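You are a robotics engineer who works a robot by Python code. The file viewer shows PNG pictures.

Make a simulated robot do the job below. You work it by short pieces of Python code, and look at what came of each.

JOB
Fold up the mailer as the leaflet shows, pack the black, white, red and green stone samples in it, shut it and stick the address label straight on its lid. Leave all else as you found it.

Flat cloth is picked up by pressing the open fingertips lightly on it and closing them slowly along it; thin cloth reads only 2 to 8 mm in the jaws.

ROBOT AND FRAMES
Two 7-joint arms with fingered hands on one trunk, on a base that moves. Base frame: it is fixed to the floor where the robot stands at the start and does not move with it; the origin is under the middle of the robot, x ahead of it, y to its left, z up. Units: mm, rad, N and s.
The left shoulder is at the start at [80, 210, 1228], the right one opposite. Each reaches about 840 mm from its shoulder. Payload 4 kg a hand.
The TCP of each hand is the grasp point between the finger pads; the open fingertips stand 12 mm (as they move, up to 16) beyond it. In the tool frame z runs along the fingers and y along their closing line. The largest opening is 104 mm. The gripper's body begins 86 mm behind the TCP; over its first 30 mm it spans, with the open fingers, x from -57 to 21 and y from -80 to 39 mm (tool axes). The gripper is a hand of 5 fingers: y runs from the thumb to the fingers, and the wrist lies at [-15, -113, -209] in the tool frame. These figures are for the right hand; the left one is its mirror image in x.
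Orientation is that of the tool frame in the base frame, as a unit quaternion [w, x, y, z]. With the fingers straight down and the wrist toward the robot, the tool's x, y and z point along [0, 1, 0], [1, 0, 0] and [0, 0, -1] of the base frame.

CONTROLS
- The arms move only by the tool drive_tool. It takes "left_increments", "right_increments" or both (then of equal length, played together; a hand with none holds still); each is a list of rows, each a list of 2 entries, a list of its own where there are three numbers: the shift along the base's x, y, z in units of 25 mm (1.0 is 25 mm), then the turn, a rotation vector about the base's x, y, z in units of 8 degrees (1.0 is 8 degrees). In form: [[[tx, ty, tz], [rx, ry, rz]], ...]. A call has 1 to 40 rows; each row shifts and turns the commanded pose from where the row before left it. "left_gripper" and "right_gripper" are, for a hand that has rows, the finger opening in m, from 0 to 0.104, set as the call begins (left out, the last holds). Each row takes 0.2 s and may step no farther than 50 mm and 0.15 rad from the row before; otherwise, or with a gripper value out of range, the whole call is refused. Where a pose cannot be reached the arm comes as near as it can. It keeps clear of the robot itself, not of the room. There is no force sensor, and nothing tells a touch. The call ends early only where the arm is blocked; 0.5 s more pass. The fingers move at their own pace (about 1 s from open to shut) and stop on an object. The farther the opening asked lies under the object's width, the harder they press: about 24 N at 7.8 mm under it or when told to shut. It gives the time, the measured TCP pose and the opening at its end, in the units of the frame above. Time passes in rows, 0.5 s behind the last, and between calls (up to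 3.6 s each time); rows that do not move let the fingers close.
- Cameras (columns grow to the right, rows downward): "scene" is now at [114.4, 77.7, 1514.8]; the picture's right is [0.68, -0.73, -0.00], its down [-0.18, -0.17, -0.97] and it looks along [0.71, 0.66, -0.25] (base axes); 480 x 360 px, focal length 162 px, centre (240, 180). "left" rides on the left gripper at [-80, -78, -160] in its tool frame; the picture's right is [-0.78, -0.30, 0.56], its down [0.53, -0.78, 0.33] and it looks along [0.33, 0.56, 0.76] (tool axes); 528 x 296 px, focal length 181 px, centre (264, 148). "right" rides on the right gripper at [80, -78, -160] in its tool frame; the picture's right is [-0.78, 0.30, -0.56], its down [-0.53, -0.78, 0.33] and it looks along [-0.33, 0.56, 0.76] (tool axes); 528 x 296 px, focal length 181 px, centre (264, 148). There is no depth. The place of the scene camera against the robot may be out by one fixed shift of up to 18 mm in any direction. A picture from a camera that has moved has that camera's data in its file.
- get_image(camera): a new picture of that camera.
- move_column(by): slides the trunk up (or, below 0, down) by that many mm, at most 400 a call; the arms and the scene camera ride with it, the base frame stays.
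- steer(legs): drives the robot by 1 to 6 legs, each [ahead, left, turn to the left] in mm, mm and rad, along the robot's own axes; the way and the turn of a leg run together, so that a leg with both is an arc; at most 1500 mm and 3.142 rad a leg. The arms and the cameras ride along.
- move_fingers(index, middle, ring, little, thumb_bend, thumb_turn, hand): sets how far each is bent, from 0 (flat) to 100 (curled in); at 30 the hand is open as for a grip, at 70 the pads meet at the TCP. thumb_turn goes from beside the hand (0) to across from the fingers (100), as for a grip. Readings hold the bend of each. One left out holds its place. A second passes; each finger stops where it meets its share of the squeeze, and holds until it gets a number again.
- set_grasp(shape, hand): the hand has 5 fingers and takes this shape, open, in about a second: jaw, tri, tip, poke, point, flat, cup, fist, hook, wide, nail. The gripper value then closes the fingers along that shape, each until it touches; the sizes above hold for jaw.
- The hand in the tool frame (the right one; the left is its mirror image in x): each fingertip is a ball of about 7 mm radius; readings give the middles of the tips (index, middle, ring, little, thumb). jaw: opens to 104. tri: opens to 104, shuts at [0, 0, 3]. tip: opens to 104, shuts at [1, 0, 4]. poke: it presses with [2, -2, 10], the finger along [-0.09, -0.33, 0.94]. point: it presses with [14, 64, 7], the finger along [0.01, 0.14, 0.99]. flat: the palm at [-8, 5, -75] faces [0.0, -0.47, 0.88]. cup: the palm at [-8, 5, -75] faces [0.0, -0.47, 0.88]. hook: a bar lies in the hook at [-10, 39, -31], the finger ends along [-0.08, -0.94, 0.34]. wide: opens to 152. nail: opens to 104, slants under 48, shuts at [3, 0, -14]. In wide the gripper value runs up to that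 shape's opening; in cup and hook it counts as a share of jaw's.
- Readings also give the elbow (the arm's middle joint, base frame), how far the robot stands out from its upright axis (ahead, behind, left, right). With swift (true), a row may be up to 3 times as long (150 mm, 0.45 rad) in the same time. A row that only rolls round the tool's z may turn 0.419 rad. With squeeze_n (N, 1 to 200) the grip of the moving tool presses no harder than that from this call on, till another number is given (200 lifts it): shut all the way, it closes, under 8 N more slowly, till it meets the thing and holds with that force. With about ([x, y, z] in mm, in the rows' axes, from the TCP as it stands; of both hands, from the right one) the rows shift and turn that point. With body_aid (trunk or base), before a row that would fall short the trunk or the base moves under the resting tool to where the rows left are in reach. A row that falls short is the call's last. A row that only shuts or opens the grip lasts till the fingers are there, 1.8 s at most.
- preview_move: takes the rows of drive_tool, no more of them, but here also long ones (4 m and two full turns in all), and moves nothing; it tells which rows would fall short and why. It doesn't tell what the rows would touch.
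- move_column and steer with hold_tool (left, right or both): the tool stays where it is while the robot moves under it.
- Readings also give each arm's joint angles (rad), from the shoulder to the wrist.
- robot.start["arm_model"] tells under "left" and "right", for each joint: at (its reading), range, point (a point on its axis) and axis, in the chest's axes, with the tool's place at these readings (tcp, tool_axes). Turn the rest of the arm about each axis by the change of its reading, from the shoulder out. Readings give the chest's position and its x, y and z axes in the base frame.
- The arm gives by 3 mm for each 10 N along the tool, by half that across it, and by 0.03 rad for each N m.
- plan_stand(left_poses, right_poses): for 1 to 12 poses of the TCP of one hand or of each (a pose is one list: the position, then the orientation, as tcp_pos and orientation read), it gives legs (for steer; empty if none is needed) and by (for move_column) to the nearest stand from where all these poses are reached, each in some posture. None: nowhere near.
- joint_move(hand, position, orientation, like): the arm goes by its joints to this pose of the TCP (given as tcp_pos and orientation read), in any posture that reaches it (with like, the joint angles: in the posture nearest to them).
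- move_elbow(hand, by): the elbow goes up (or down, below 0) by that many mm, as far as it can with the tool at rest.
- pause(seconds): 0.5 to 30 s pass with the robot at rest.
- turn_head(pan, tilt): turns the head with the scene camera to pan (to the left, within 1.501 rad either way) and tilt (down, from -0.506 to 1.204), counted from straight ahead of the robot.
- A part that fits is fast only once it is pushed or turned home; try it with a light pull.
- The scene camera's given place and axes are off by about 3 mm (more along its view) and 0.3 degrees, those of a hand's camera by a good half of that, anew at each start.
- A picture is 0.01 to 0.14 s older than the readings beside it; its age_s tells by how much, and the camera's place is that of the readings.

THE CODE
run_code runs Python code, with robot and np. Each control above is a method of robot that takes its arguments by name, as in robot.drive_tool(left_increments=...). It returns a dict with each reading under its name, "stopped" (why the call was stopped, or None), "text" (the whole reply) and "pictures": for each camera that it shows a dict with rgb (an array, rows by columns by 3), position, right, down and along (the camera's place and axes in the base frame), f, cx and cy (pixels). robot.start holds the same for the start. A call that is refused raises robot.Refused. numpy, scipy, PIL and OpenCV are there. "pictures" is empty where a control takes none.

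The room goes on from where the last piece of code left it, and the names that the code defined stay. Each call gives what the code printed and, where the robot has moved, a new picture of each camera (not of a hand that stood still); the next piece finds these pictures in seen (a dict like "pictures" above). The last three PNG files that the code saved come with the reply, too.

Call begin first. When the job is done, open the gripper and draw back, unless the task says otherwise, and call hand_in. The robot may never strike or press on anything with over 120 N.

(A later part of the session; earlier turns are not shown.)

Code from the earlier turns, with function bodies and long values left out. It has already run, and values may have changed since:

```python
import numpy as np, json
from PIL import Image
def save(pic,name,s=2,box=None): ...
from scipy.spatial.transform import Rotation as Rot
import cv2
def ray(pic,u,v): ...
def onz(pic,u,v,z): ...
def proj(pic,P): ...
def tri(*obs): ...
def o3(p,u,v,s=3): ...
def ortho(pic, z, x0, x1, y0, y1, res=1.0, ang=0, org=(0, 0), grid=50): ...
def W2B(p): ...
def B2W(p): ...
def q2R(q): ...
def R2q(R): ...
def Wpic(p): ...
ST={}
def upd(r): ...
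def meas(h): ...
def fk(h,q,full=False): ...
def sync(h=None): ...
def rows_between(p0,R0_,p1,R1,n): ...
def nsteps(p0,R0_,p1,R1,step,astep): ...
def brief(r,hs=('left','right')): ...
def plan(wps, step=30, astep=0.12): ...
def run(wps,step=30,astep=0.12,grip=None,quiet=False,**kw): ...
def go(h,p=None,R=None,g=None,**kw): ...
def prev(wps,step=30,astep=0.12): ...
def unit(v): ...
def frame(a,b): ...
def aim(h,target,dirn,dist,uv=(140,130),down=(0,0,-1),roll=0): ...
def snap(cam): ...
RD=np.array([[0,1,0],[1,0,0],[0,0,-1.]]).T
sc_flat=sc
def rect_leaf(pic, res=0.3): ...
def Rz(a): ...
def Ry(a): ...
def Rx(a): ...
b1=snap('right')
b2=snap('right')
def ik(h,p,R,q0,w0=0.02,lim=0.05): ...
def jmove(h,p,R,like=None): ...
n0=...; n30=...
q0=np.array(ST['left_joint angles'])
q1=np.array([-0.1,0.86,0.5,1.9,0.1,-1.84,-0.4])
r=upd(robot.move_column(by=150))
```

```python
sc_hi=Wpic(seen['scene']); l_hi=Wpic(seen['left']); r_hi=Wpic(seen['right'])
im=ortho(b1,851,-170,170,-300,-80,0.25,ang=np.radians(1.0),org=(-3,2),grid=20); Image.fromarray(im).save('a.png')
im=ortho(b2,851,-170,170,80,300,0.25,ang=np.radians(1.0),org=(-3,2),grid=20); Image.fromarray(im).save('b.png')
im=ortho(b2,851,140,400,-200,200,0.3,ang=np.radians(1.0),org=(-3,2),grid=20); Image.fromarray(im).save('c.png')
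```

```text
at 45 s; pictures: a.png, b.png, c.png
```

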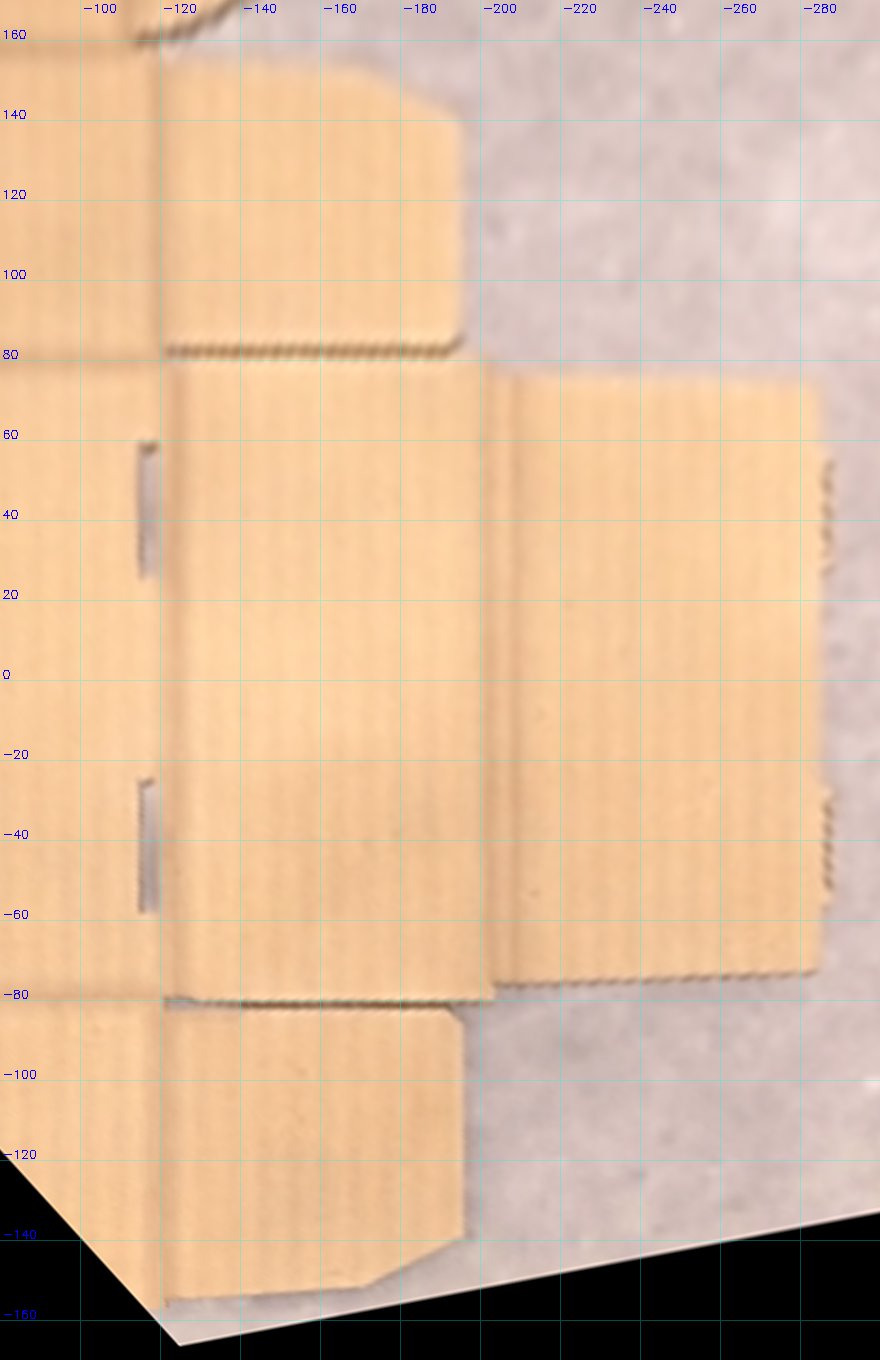

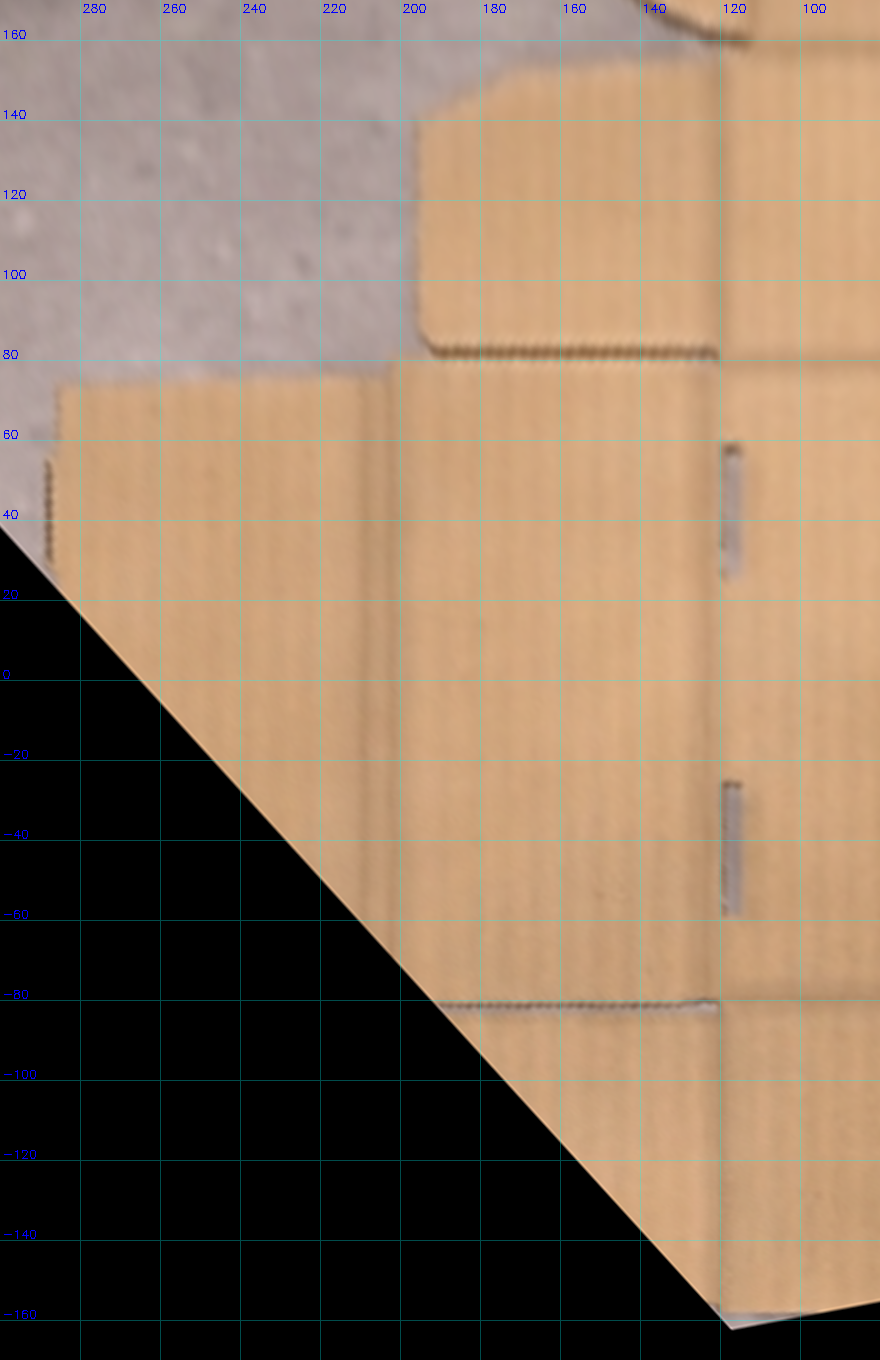

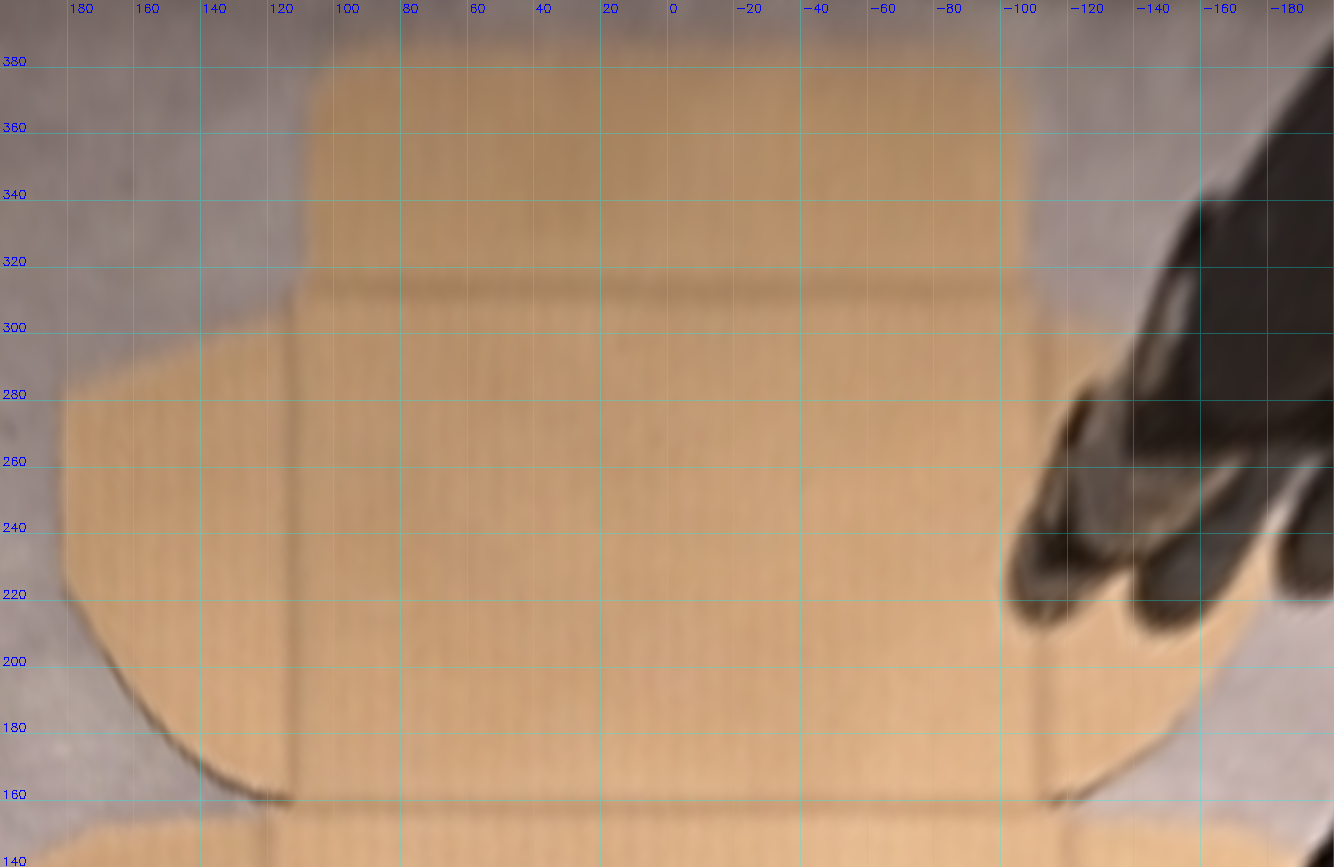

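```python
ZT=851.0  # top of the flat board
def hinge(p,axis,deg):
    R=Rot.from_rotvec(unit(axis)*np.radians(deg)).as_matrix(); T=np.eye(4); T[:3,:3]=R; T[:3,3]=np.array(p)-R@np.array(p); return T
PAN={}
def addp(n,parent,p,axis,poly): PAN[n]=(parent,np.array([p[0],p[1],0.]),np.array(axis,float),np.array([[a,b,0.] for a,b in poly]))
addp('base',None,(0,0),(1,0,0),[(-79.5,-124.3),(79.5,-124.3),(79.5,124.3),(-79.5,124.3)])
addp('F','base',(-79.5,0),(0,1,0),[(-79.5,-119.5),(-79.5,119.5),(-158,119.5),(-158,12),(-148,0),(-158,-12),(-158,-119.5)])
addp('B','base',(79.5,0),(0,-1,0),[(79.5,-119.5),(79.5,119.5),(158,119.5),(158,-119.5)])
addp('lid','B',(158,0),(0,-1,0),[(158,-112),(158,112),(313,112),(313,-112)])
addp('tuck','lid',(313,0),(0,-1,0),[(313,-107.5),(313,107.5),(368,107),(380,102),(386,90),(386,-90),(380,-102),(368,-107)])
for s,n in((1,'L'),(-1,'R')):
    for e,m in((1,'B'),(-1,'F')):
        addp('e'+m+n,m,(0,s*119.5),(s,0,0),[(e*a,s*b) for a,b in[(82.5,119.5),(82.5,192),(86,196),(140,196),(152,171),(155,119.5)]])
    addp('s'+n,'base',(0,s*124.3),(s,0,0),[(-80,s*124.3),(80,s*124.3),(80,s*202),(-80,s*202)])
    addp('p'+n,'s'+n,(0,s*202),(s,0,0),[(-76.5,s*202),(76.5,s*202),(76.5,s*209),(-76.5,s*209)])
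    addp('i'+n,'p'+n,(0,s*209),(s,0,0),[(a,s*b) for a,b in[(-76.5,209),(76.5,209),(74,285.5),(56,285.5),(55,288.5),(28,288.5),(27,285.5),(-27,285.5),(-28,288.5),(-55,288.5),(-56,285.5),(-74,285.5)]])
    addp('d'+n,'lid',(0,s*112),(s,0,0),[(a,s*b) for a,b in[(160,112),(163,127),(177,149),(200,167),(224,181.5),(282,181.5),(305,112)]])
BOX=dict(x=-3.,y=2.,yaw=1.0)
def boxT(st):
    T=np.eye(4); T[:3,:3]=Rz(st['yaw'])@Ry(st.get('pitch',0))@Rx(st.get('rollb',0)); T[:3,3]=[st['x'],st['y'],ZT+st.get('dz',0)]; Ts={}
    for n,(par,p,ax,poly) in PAN.items():
        Ts[n]=T if par is None else Ts[par]@hinge(p,ax,st.get(n,0))
    return Ts
def bp(st,n,x,y,z=0):
    return (boxT(st)[n]@np.array([x,y,z,1.]))[:3]
def polys(st):
    Ts=boxT(st); return {n:PAN[n][3]@Ts[n][:3,:3].T+Ts[n][:3,3] for n in PAN}
def overlay(pic,st=None,s=3,box=None,only=None,pts=()):
    st=st or BOX
    im=cv2.resize(np.asarray(pic['rgb']).astype(np.uint8),None,fx=s,fy=s,interpolation=cv2.INTER_CUBIC)
    for n,P in polys(st).items():
        if only is not None and n not in only: continue
        Q=np.concatenate([np.linspace(P[i],P[(i+1)%len(P)],6) for i in range(len(P))])
        d=(Q-pic['position'])@pic['along']; uv=proj(pic,Q)*s
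        for i in range(len(Q)-1):
            if d[i]>20 and d[i+1]>20: cv2.line(im,tuple((uv[i]*16).astype(int).tolist()),tuple((uv[i+1]*16).astype(int).tolist()),(0,90,255),1,cv2.LINE_AA,4)
    for P in pts:
        u=proj(pic,P)*s; cv2.circle(im,(int(u[0]),int(u[1])),4,(255,0,0),1)
    if box: im=im[box[1]*s:box[3]*s,box[0]*s:box[2]*s]
    return Image.fromarray(im)
def silmask(st,res=1.):
    m=np.zeros((700,700),np.uint8)
    for P in polys(st).values(): cv2.fillPoly(m,[np.round(np.c_[P[:,1]+350,P[:,0]+250]*16).astype(np.int32)],255,cv2.LINE_AA,4)
    return cv2.morphologyEx(m,cv2.MORPH_CLOSE,np.ones((5,5)))
from scipy.ndimage import map_coordinates,gaussian_filter
from scipy.optimize import minimize
m=silmask(BOX); cs,_=cv2.findContours((m>127).astype(np.uint8),cv2.RETR_EXTERNAL,cv2.CHAIN_APPROX_NONE); c=max(cs,key=len)[::4,0].astype(float)
g=gaussian_filter(m.astype(float),2); gy,gx=np.gradient(g); nrm=-np.c_[map_coordinates(gy,[c[:,1],c[:,0]]),map_coordinates(gx,[c[:,1],c[:,0]])]; nrm/=np.linalg.norm(nrm,axis=1,keepdims=True)
EP=np.c_[c[:,1]-250,c[:,0]-350,np.full(len(c),ZT)]; EN=np.c_[nrm,np.zeros(len(c))]; EP=EP+EN*0.5
def orange(pic):
    a=np.asarray(pic['rgb']).astype(float); return (a[...,0]-a[...,2])/(a.sum(-1)+30)
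def corr(pic,x):
    q=dict(pic); q['position']=pic['position']+x[:3]
    if len(x)>3:
        A=np.stack([pic['right'],pic['down'],pic['along']],1); A2=A@Rot.from_rotvec(np.radians(x[3:])).as_matrix()
        q['right'],q['down'],q['along']=A2.T
    return q
def score(pic,O,d=4):
    a=proj(pic,EP-EN*d)-.5; b=proj(pic,EP+EN*d)-.5
    return np.mean(map_coordinates(O,[a[:,1],a[:,0]],order=1)-map_coordinates(O,[b[:,1],b[:,0]],order=1))
O1=gaussian_filter(orange(sc_flat),0.6)
x=np.array([8,-3,14.])
for d in(10,5,3):
    x=minimize(lambda x:-score(corr(sc_flat,x),O1,d),x,method='Nelder-Mead',options=dict(initial_simplex=np.r_[[x],x+3*np.eye(3)])).x; print(x,score(corr(sc_flat,x),O1,d))
SCX=x
overlay(corr(sc_flat,SCX),s=7,box=(150,135,330,240)).save('a.png')
overlay(corr(sc_hi,SCX),s=7,box=(160,150,340,255)).save('b.png')
overlay(l_hi,s=4,box=(250,80,528,296)).save('c.png')
```

```text
[ 2.75  -3.248 17.838] 0.07648157049230636
[ 5.568 -3.258 15.688] 0.045763072667637364
[ 6.136 -3.319 15.42 ] 0.029324370283572244
at 45 s; pictures: a.png, b.png, c.png
```

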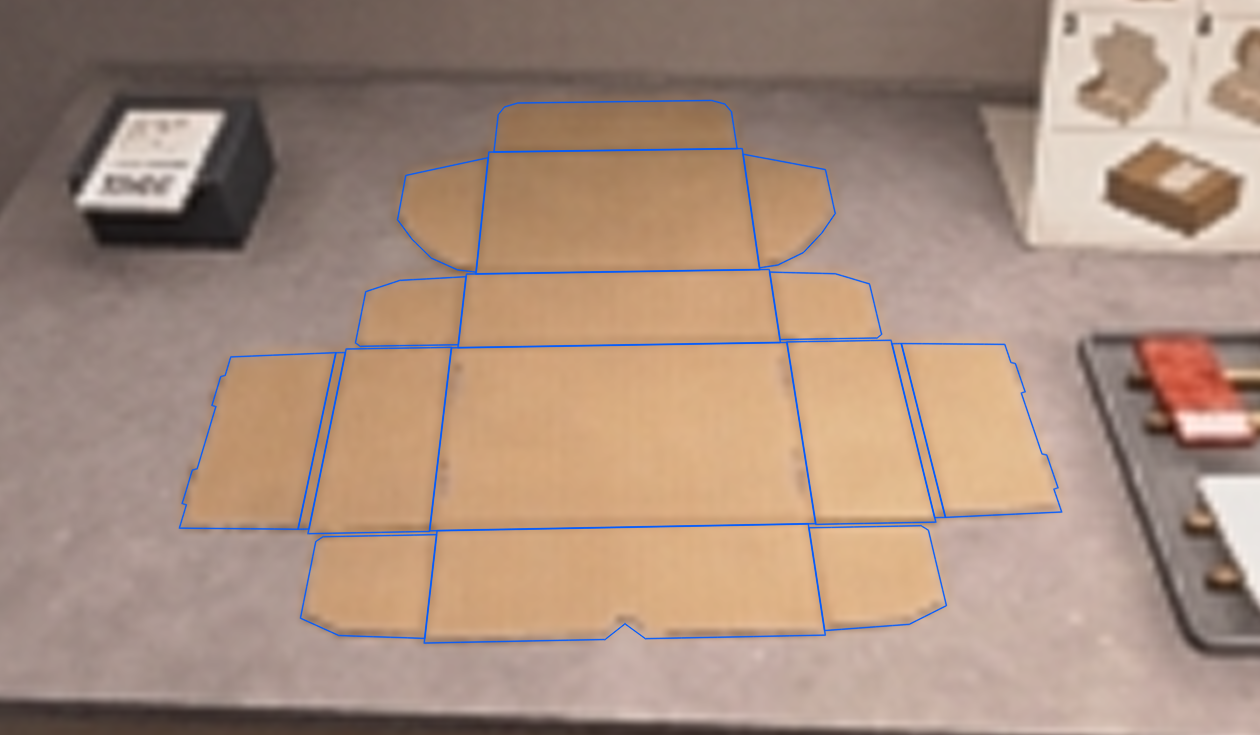

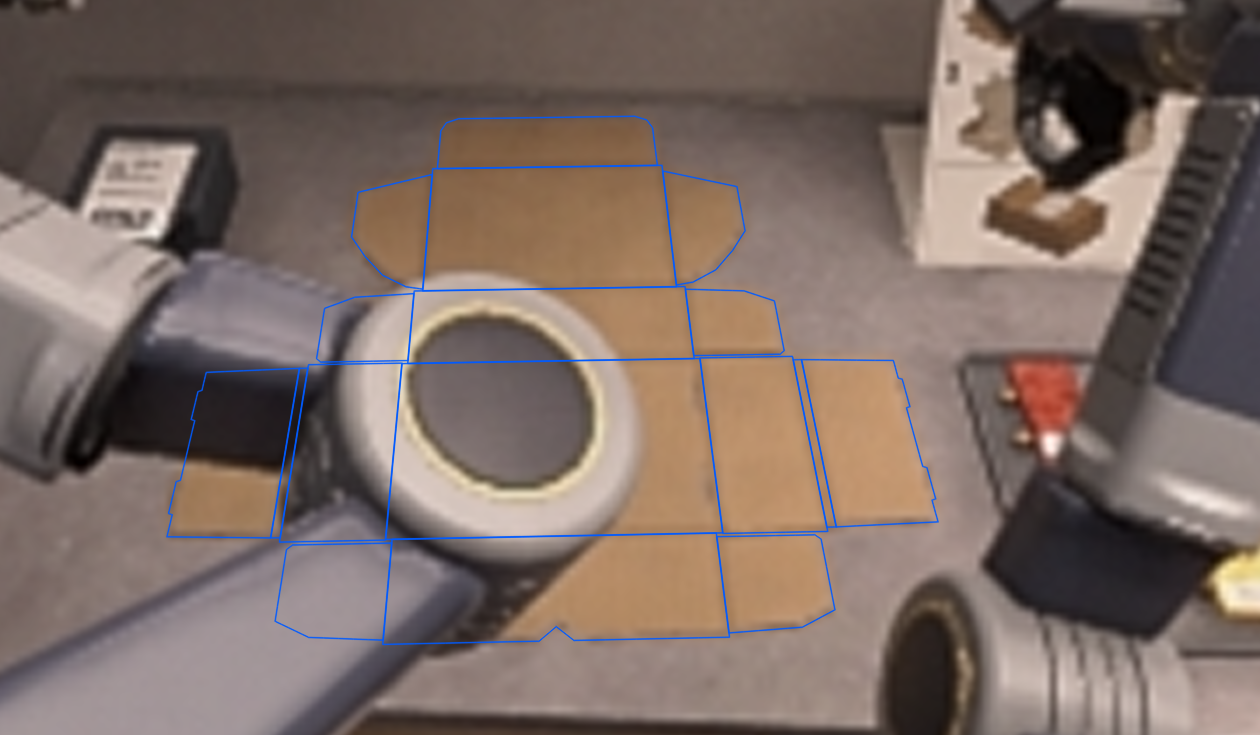

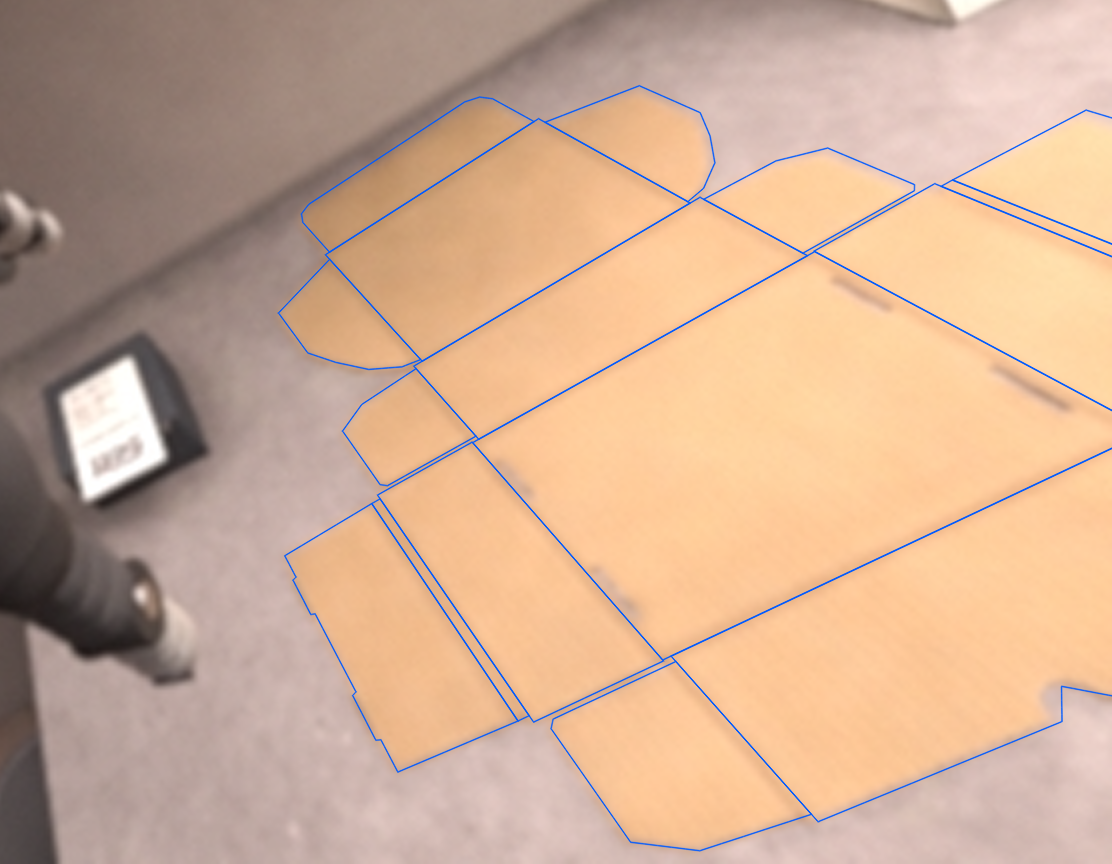

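```python
def snap(cam):
    p=Wpic(robot.get_image(camera=cam)['pictures'][cam])
    return corr(p,SCX) if cam=='scene' else p
r=upd(robot.move_column(by=-150)); sync()
def arm(h):
    p,R,pts=fk(h,ST[h+'_joint angles'],True); print(h,'elbow',np.round(pts[3]),'wrist',np.round(pts[5]))
qR=np.array(ST['right_joint angles'])
for roll in(-2,-1.5,-1,-0.5,0,0.5,1):
    p,R=aim('right',[-100,130,1090],[0,1,0],260,(130,140),roll=roll); q,e1,e2=ik('right',p,R,qR); print(roll,np.round(p),np.round(R[:,2],2),np.round(q,2),round(e1,1),round(e2,1))
print(ik('left',np.array([-100,130,1050]),RD,[0.3,0.8,-0.3,1.6,0,-1.5,0]))
```

```text
-2 [-109.   25. 1209.] [0.33 0.93 0.16] [-0.31  0.92  0.55  1.17  1.58 -1.96 -2.51] 0.0 0.1
-1.5 [ -51.   25. 1199.] [ 0.37  0.93 -0.01] [-0.4   1.1   0.94  0.96  1.23 -1.96 -2.22] 0.0 0.1
-1 [  -5.   25. 1162.] [ 0.32  0.93 -0.19] [-0.36  1.13  1.06  0.79  1.07 -1.8  -1.92] 0.0 0.1
-0.5 [  18.   25. 1108.] [ 0.19  0.93 -0.32] [-0.34  1.08  1.08  0.72  0.99 -1.64 -1.57] 0.0 0.1
0 [  12.   25. 1049.] [ 0.01  0.93 -0.37] [-0.38  0.98  1.07  0.78  0.92 -1.53 -1.14] 0.0 0.1
0.5 [ -21.   25. 1001.] [-0.17  0.93 -0.33] [-0.46  0.84  1.04  0.95  0.85 -1.5  -0.63] 0.0 0.0
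1 [-74.  25. 974.] [-0.3   0.93 -0.21] [-0.57  0.71  1.04  1.17  0.77 -1.57 -0.08] 0.0 0.0
(array([ 0.046,  0.78 , -0.297,  1.816,  0.07 , -1.936,  0.286]), np.float64(0.010013126235812941), np.float64(0.008984576419232995))
at 47 s; pictures: scene, right, left
```

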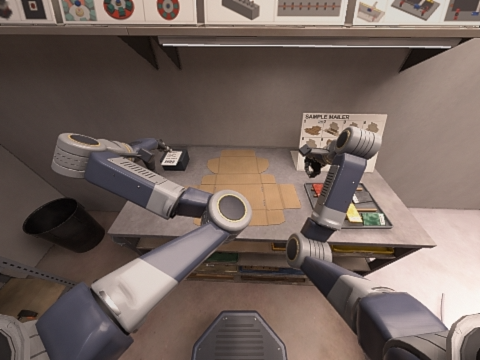

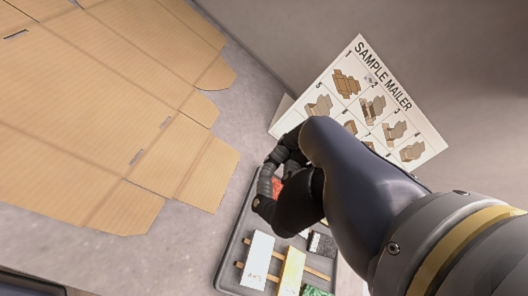

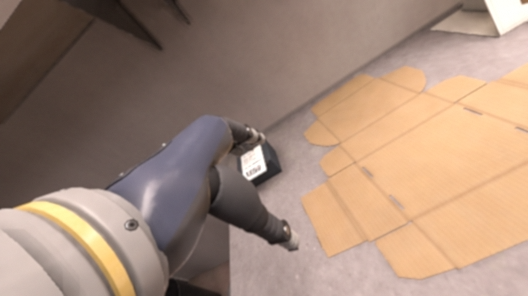

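```python
jmove('left',[-100,130,1040],RD,like=[0.2,0.8,-0.45,1.8,0.1,-1.9,0.3]); arm('left')
p,R=aim('right',[-100,130,1085],[0,1,0],260,(130,140),roll=0)
run({'right':[(p+[0,-100,20],R),(p,R)]}); arm('right')
def planeview(pic,o,ex,ey,u0,u1,v0,v1,res=0.5,grid=20,pts=()):
    us=np.arange(u0,u1,res); vs=np.arange(v0,v1,res); V,U=np.meshgrid(vs,us,indexing='ij')
    P=np.array(o)+U[...,None]*np.array(ex)+V[...,None]*np.array(ey)
    uv=proj(pic,P.reshape(-1,3)).reshape(U.shape+(2,)).astype(np.float32)
    im=cv2.remap(np.asarray(pic['rgb']).astype(np.uint8),uv[...,0]-.5,uv[...,1]-.5,cv2.INTER_CUBIC)
    im=(255*(im/255.)**0.7).astype(np.uint8); ov=im.copy()
    for u in np.arange(np.ceil(u0/grid)*grid,u1,grid):
        k=int((u-u0)/res); cv2.line(ov,(k,0),(k,9999),(0,255,255),1)
    for v in np.arange(np.ceil(v0/grid)*grid,v1,grid):
        k=int((v-v0)/res); cv2.line(ov,(0,k),(9999,k),(0,255,255),1)
    im=cv2.addWeighted(im,0.75,ov,0.25,0)
    for u in np.arange(np.ceil(u0/grid)*grid,u1,grid): cv2.putText(im,str(int(u)),(int((u-u0)/res)+1,10),0,0.35,(255,0,0),1)
    for v in np.arange(np.ceil(v0/grid)*grid,v1,grid): cv2.putText(im,str(int(v)),(1,int((v-v0)/res)-1),0,0.35,(255,0,0),1)
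    for u,v in pts: cv2.circle(im,(int((u-u0)/res),int((v-v0)/res)),int(7/res),(255,0,0),1)
    return im
def handview(lbl):
    pic=snap('right'); p,R=meas('left'); t=ST['left_fingertips']; print(lbl,t,ST['left_bend'])
    im=planeview(pic,p,R[:,1],R[:,2],-120,125,-170,30,0.5,pts=[(t[0][1],t[0][2]),(t[4][1],t[4][2])]); cv2.putText(im,lbl,(300,30),0,0.7,(255,255,0),2); return im
ims=[handview('jaw104')]
go('left',g=0,quiet=True); ims.append(handview('jaw0'))
upd(robot.set_grasp(shape='nail',hand='left')); go('left',g=44,quiet=True); ims.append(handview('nail44'))
go('left',g=20,quiet=True); ims.append(handview('nail20'))
for shp in('flat','point','poke','hook','fist'):
    upd(robot.set_grasp(shape=shp,hand='left')); ims.append(handview(shp))
Image.fromarray(np.vstack([np.hstack(ims[i:i+3]) for i in(0,3,6)])).save('a.png')
```

```text
t=51.3 stopped=None
 left p=[-100.1  130.4 1038.4] err=[-0.1  0.4 -1.6] aerr=[ 0.1 -0.1  0.2] w=103.7 q=[ 0.6   1.15 -1.12  1.83  0.67 -1.7   0.87]
left elbow [-330.  375. 1097.] wrist [-216.  142. 1250.]
t=55.1 stopped=None
 right p=[  11.    25.4 1044.4] err=[-0.9  0.8  0.2] aerr=[-0.2  0.2  0.1] w=0.0 q=[-0.33  0.91  0.87  0.8   1.1  -1.48 -1.1 ]
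right elbow [-334. -120. 1032.] wrist [ -46. -207. 1029.]
jaw104 [[-6.0, 57.8, 3.3], [10.9, 58.9, 3.7], [27.8, 59.3, -0.4], [43.2, 56.8, -18.9], [0.2, -58.9, 1.9]] [30.0, 30.0, 30.0, 30.0, 30.0, 97.0]
jaw0 [[-5.4, 3.0, 4.0], [10.5, 1.8, 4.3], [26.5, 4.1, -0.1], [42.6, 6.2, -11.3], [0.3, -5.3, 3.1]] [70.0, 71.0, 71.0, 71.0, 70.0, 100.0]
nail44 [[-0.9, 28.7, -14.4], [8.6, -3.7, -47.6], [25.4, -7.3, -56.2], [36.9, -7.7, -62.7], [-1.1, -31.1, -14.6]] [62.0, 93.0, 95.0, 96.0, 40.0, 100.0]
nail20 [[-3.3, 16.3, -13.6], [8.6, -3.7, -47.6], [25.4, -7.4, -54.8], [35.7, -7.8, -62.3], [-1.9, -18.3, -14.6]] [72.0, 93.0, 95.0, 96.0, 50.0, 100.0]
flat [[-10.6, 91.3, -20.5], [10.4, 99.5, -13.4], [33.1, 89.0, -15.0], [56.3, 67.4, -29.0], [-46.7, 53.1, -45.9]] [5.0, 5.0, 8.0, 14.0, 74.0, 22.0]
point [[-14.6, 66.1, -0.9], [10.0, -7.7, -51.7], [24.8, -10.5, -55.9], [36.6, -9.8, -60.7], [-15.8, 39.4, -23.6]] [26.0, 96.0, 96.0, 96.0, 91.0, 52.0]
poke [[-1.6, 3.6, 4.0], [8.8, -3.2, -42.7], [25.6, -6.9, -51.8], [38.4, -8.9, -55.5], [-12.4, 0.6, -36.7]] [70.0, 90.0, 93.0, 92.0, 100.0, 91.0]
hook [[-7.7, 34.9, -14.2], [11.2, 41.1, -7.5], [27.7, 32.0, -14.7], [48.8, 23.7, -29.0], [-48.3, 50.5, -42.3]] [56.0, 48.0, 57.0, 64.0, 34.0, 12.0]
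fist [[-6.0, -4.6, -55.1], [9.3, -6.2, -54.7], [24.4, -10.0, -58.0], [37.7, -10.3, -61.1], [-21.4, 21.5, -20.3]] [98.0, 98.0, 97.0, 96.0, 88.0, 63.0]
at 70 s; pictures: scene, right, left, a.png
```

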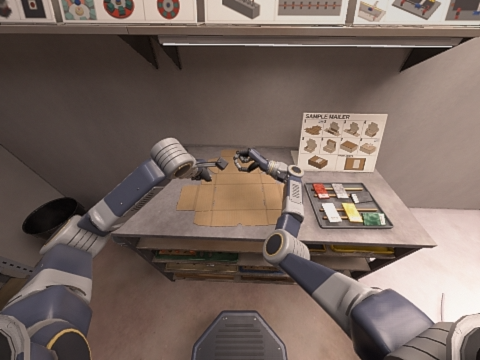

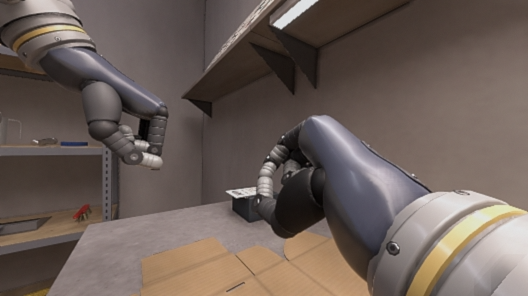

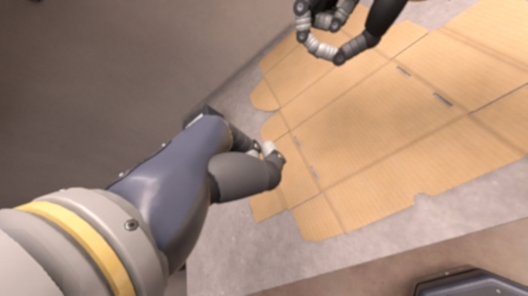

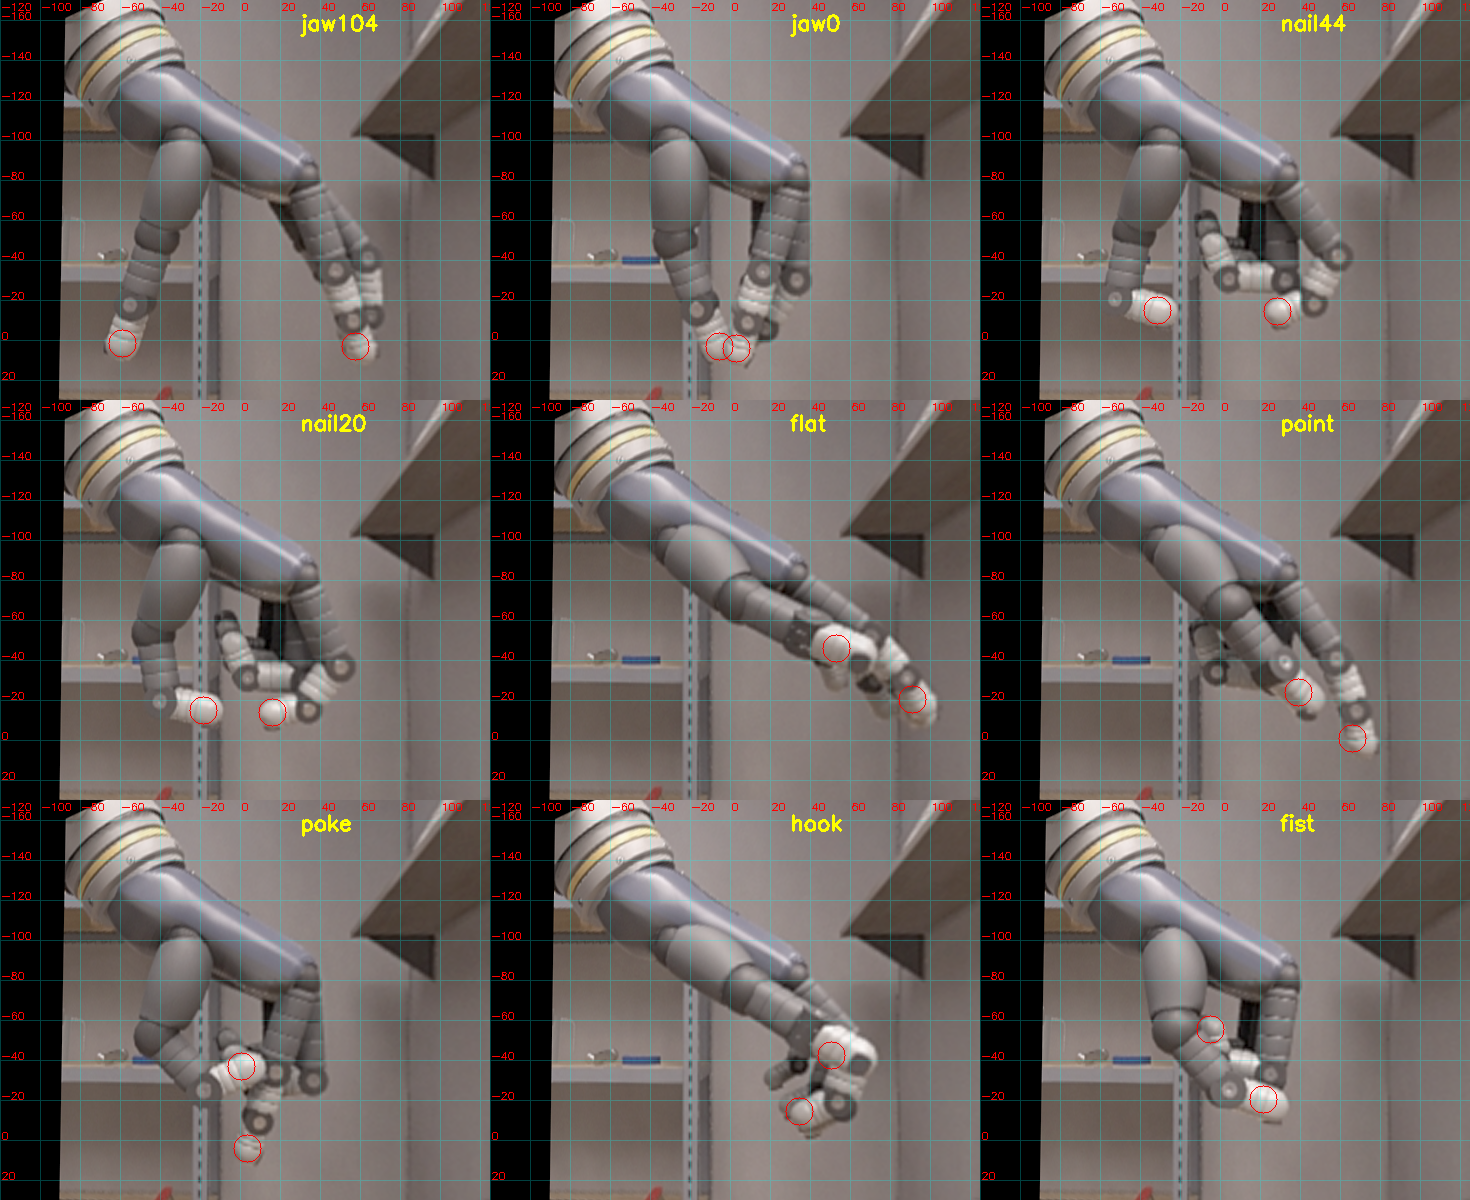

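```python
run({'right':[([-20,-120,1070],None),([-150,-200,1000],RD)]}); arm('right')
upd(robot.set_grasp(shape='jaw',hand='left'))
RL=Rz(-80)@RD
run({'left':[([20,60,930],RL)]},grip={'left':60}); arm('left')
print(ST['left_fingertips'])
def tips(h):
    p,R=meas(h); return p+np.array(ST[h+'_fingertips'])@R.T
go('left',[20,60,878],step=15)
for z in range(874,861,-2):
    go('left',[20,60,z],quiet=True); print(z,np.round(meas('left')[0],1),np.round(tips('left')[:,2],1),ST['left_grip_width'])
```

```text
t=75.1 stopped=None
 right p=[-149.7 -198.3 1001.7] err=[0.3 1.7 1.7] aerr=[-0.3  0.2 -0. ] w=0.0 q=[-0.34  0.53  0.41  2.04 -0.16 -1.88 -0.19]
right elbow [-420. -157.  959.] wrist [-267. -213. 1212.]
t=79.3 stopped=None
 left p=[ 21.7  58.2 929.9] err=[ 1.7 -1.8 -0.1] aerr=[-0.2 -0.1 -0.1] w=59.8 q=[ 0.17  1.25 -0.98  0.57  1.5  -1.31 -1.18]
left elbow [-269.  275. 1122.] wrist [  13.  173. 1140.]
[[-6.5, 36.9, 4.0], [10.6, 38.1, 4.1], [27.4, 37.8, -0.6], [42.8, 40.2, -12.4], [-0.1, -37.9, 3.4]]
t=80.6 stopped=None
 left p=[ 21.5  59.3 878. ] err=[ 1.5 -0.7  0. ] aerr=[-0.2 -0.1 -0. ] w=59.8 q=[ 0.13  1.19 -1.    0.46  1.53 -1.23 -1.29]
874 [ 20.3  59.2 873.9] [870.1 870.  874.7 886.5 870.3] 59.8
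872 [ 20.5  60.1 871.6] [867.7 867.6 872.3 884.2 868.1] 59.8
870 [ 20.4  59.9 869.5] [865.6 865.5 870.2 882.  866. ] 59.8
868 [ 22.6  60.5 868.8] [865.  864.9 869.6 881.4 865.2] 59.8
866 [ 19.9  60.1 865.8] [861.9 861.8 866.5 878.4 862.3] 59.8
864 [ 19.1  59.3 863.9] [860.1 860.  864.7 876.5 860.3] 59.8
862 [ 19.4  58.8 863.7] [859.9 859.3 864.5 876.3 860.1] 59.9
at 85 s; pictures: scene, right, left
```

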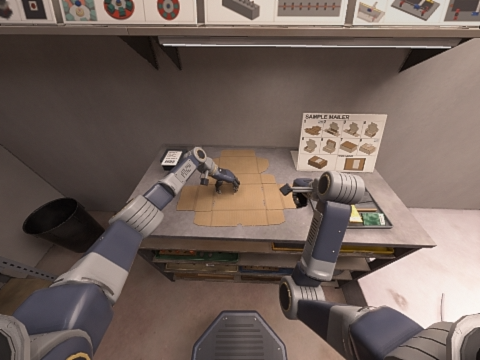

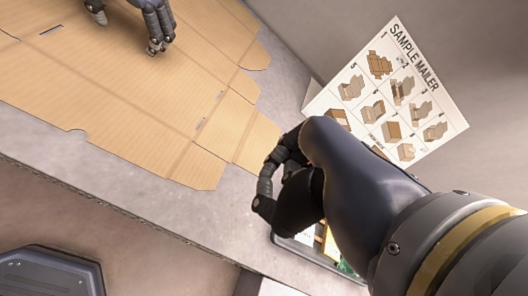

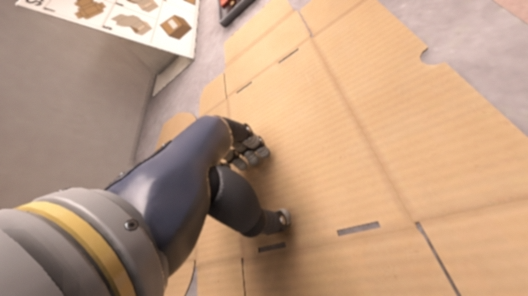

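```python
go('left',[20,60,861],quiet=True)
go('right',[-146,-60,930],RD,g=40)
r=upd(robot.move_fingers(index=100,hand='right')); print(r['right_fingertips'],r['right_bend'])
go('right',[-146,-60,858],step=15)
for z in range(852,837,-2):
    go('right',[-146,-60,z],quiet=True); print(z,np.round(meas('right')[0],1),np.round(tips('right')[4],1),ST['right_fingertips'][4])
    if meas('right')[0][2]-z>1.5: break
```

```text
t=87.2 stopped=None
 right p=[-147.4  -57.2  930.3] err=[-1.4  2.8  0.3] aerr=[-0.3  0.2 -0. ] w=39.4 q=[-0.68  0.39  0.28  1.86 -0.34 -1.61  0.26]
[[5.7, 0.1, -29.1], [-9.7, -3.9, -46.7], [-24.4, -6.3, -55.0], [-35.4, -7.8, -62.0], [2.5, -27.3, -15.1]] [83.0, 93.0, 95.0, 96.0, 44.0, 100.0]
t=90.0 stopped=None
 right p=[-146.3  -58.5  859.2] err=[-0.3  1.5  1.2] aerr=[-0.2  0.3 -0. ] w=32.6 q=[-0.69  0.23  0.28  1.76 -0.3  -1.38  0.36]
852 [-147.5  -58.5  851.9] [-174.6  -55.7  867.3] [2.7, -27.2, -15.3]
850 [-146.5  -58.2  850.1] [-173.6  -55.5  865.5] [2.7, -27.2, -15.3]
848 [-147.3  -58.7  849.6] [-174.4  -55.9  865. ] [2.7, -27.2, -15.3]
at 92 s; pictures: scene, right
```

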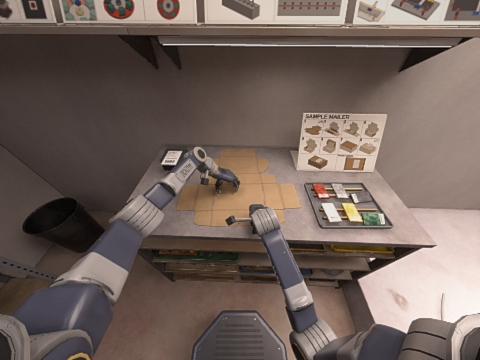

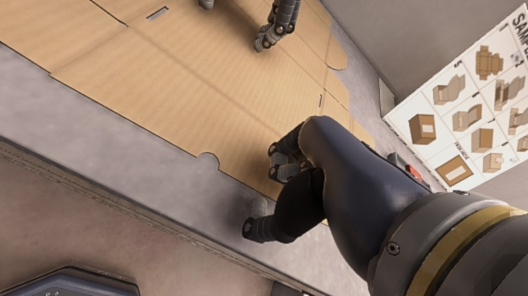

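```python
for z in range(846,837,-2):
    go('right',[-146,-60,z],quiet=True); print(z,np.round(meas('right')[0],1),np.round(tips('right')[4],1),ST['right_fingertips'][4],ST['right_fingertips'][0])
    if meas('right')[0][2]-z>2.5: break
save(snap('right'),'a.png',6,(200,130,360,270))
```

```text
846 [-146.7  -58.6  846.5] [-173.8  -55.8  861.9] [2.7, -27.2, -15.3] [3.6, -6.0, -57.0]
844 [-147.6  -57.9  844.3] [-174.8  -55.1  859.7] [2.7, -27.2, -15.3] [3.6, -6.0, -57.0]
842 [-145.9  -57.8  840.7] [-173.1  -55.   856.1] [2.7, -27.2, -15.3] [3.6, -6.0, -57.0]
840 [-145.9  -57.8  840.6] [-173.1  -55.   856. ] [2.7, -27.2, -15.3] [3.6, -6.0, -57.0]
838 [-146.9  -58.5  841.7] [-173.6  -57.6  857.1] [0.9, -26.7, -15.3] [3.6, -6.0, -57.0]
at 95 s; pictures: scene, right, a.png
```

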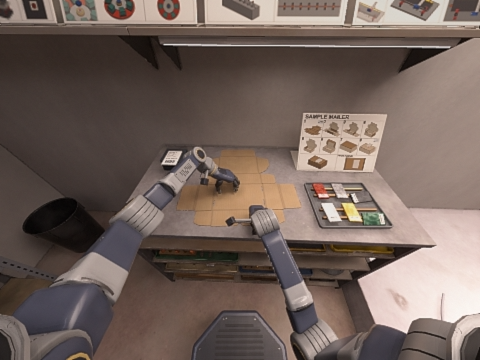

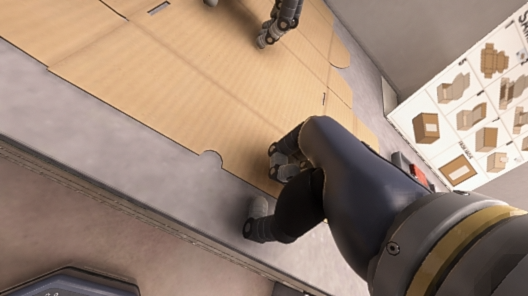

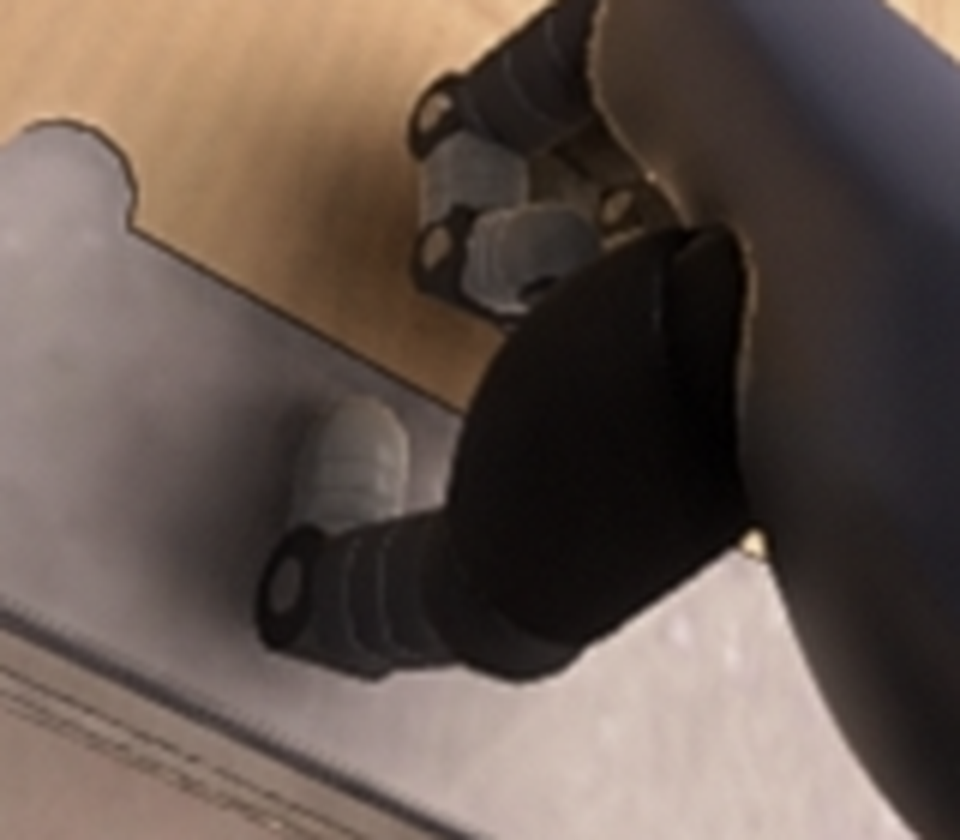

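```python
go('right',[-146,-60,840],quiet=True)
ims=[]
def crop(pic,box,s): 
    return np.asarray(Image.fromarray(np.asarray(pic['rgb']).astype(np.uint8)).crop(box).resize(((box[2]-box[0])*s,(box[3]-box[1])*s),Image.LANCZOS))
for x,z in[(-140,840),(-136,840),(-134,840),(-133.5,850)]:
    go('right',[x,-60,z],step=3,quiet=True); print(x,z,np.round(meas('right')[0],1),np.round(tips('right')[4],1),ST['right_fingertips'][4])
    ims.append(crop(snap('right'),(170,130,320,250),5))
Image.fromarray(np.vstack([np.hstack(ims[:2]),np.hstack(ims[2:])])).save('a.png')
overlay(snap('left'),s=3).save('b.png')
```

```text
-140 840 [-140.8  -58.1  841.5] [-168.4  -56.3  856.4] [1.8, -27.6, -14.8]
-136 840 [-136.7  -56.7  841.9] [-164.2  -55.   856.8] [1.8, -27.6, -14.8]
-134 840 [-137.   -58.8  842.3] [-164.5  -57.1  857.2] [1.8, -27.6, -14.8]
-133.5 850 [-135.2  -58.9  850.1] [-162.8  -57.1  864.9] [1.8, -27.6, -14.8]
at 99 s; pictures: scene, right, a.png, b.png
```

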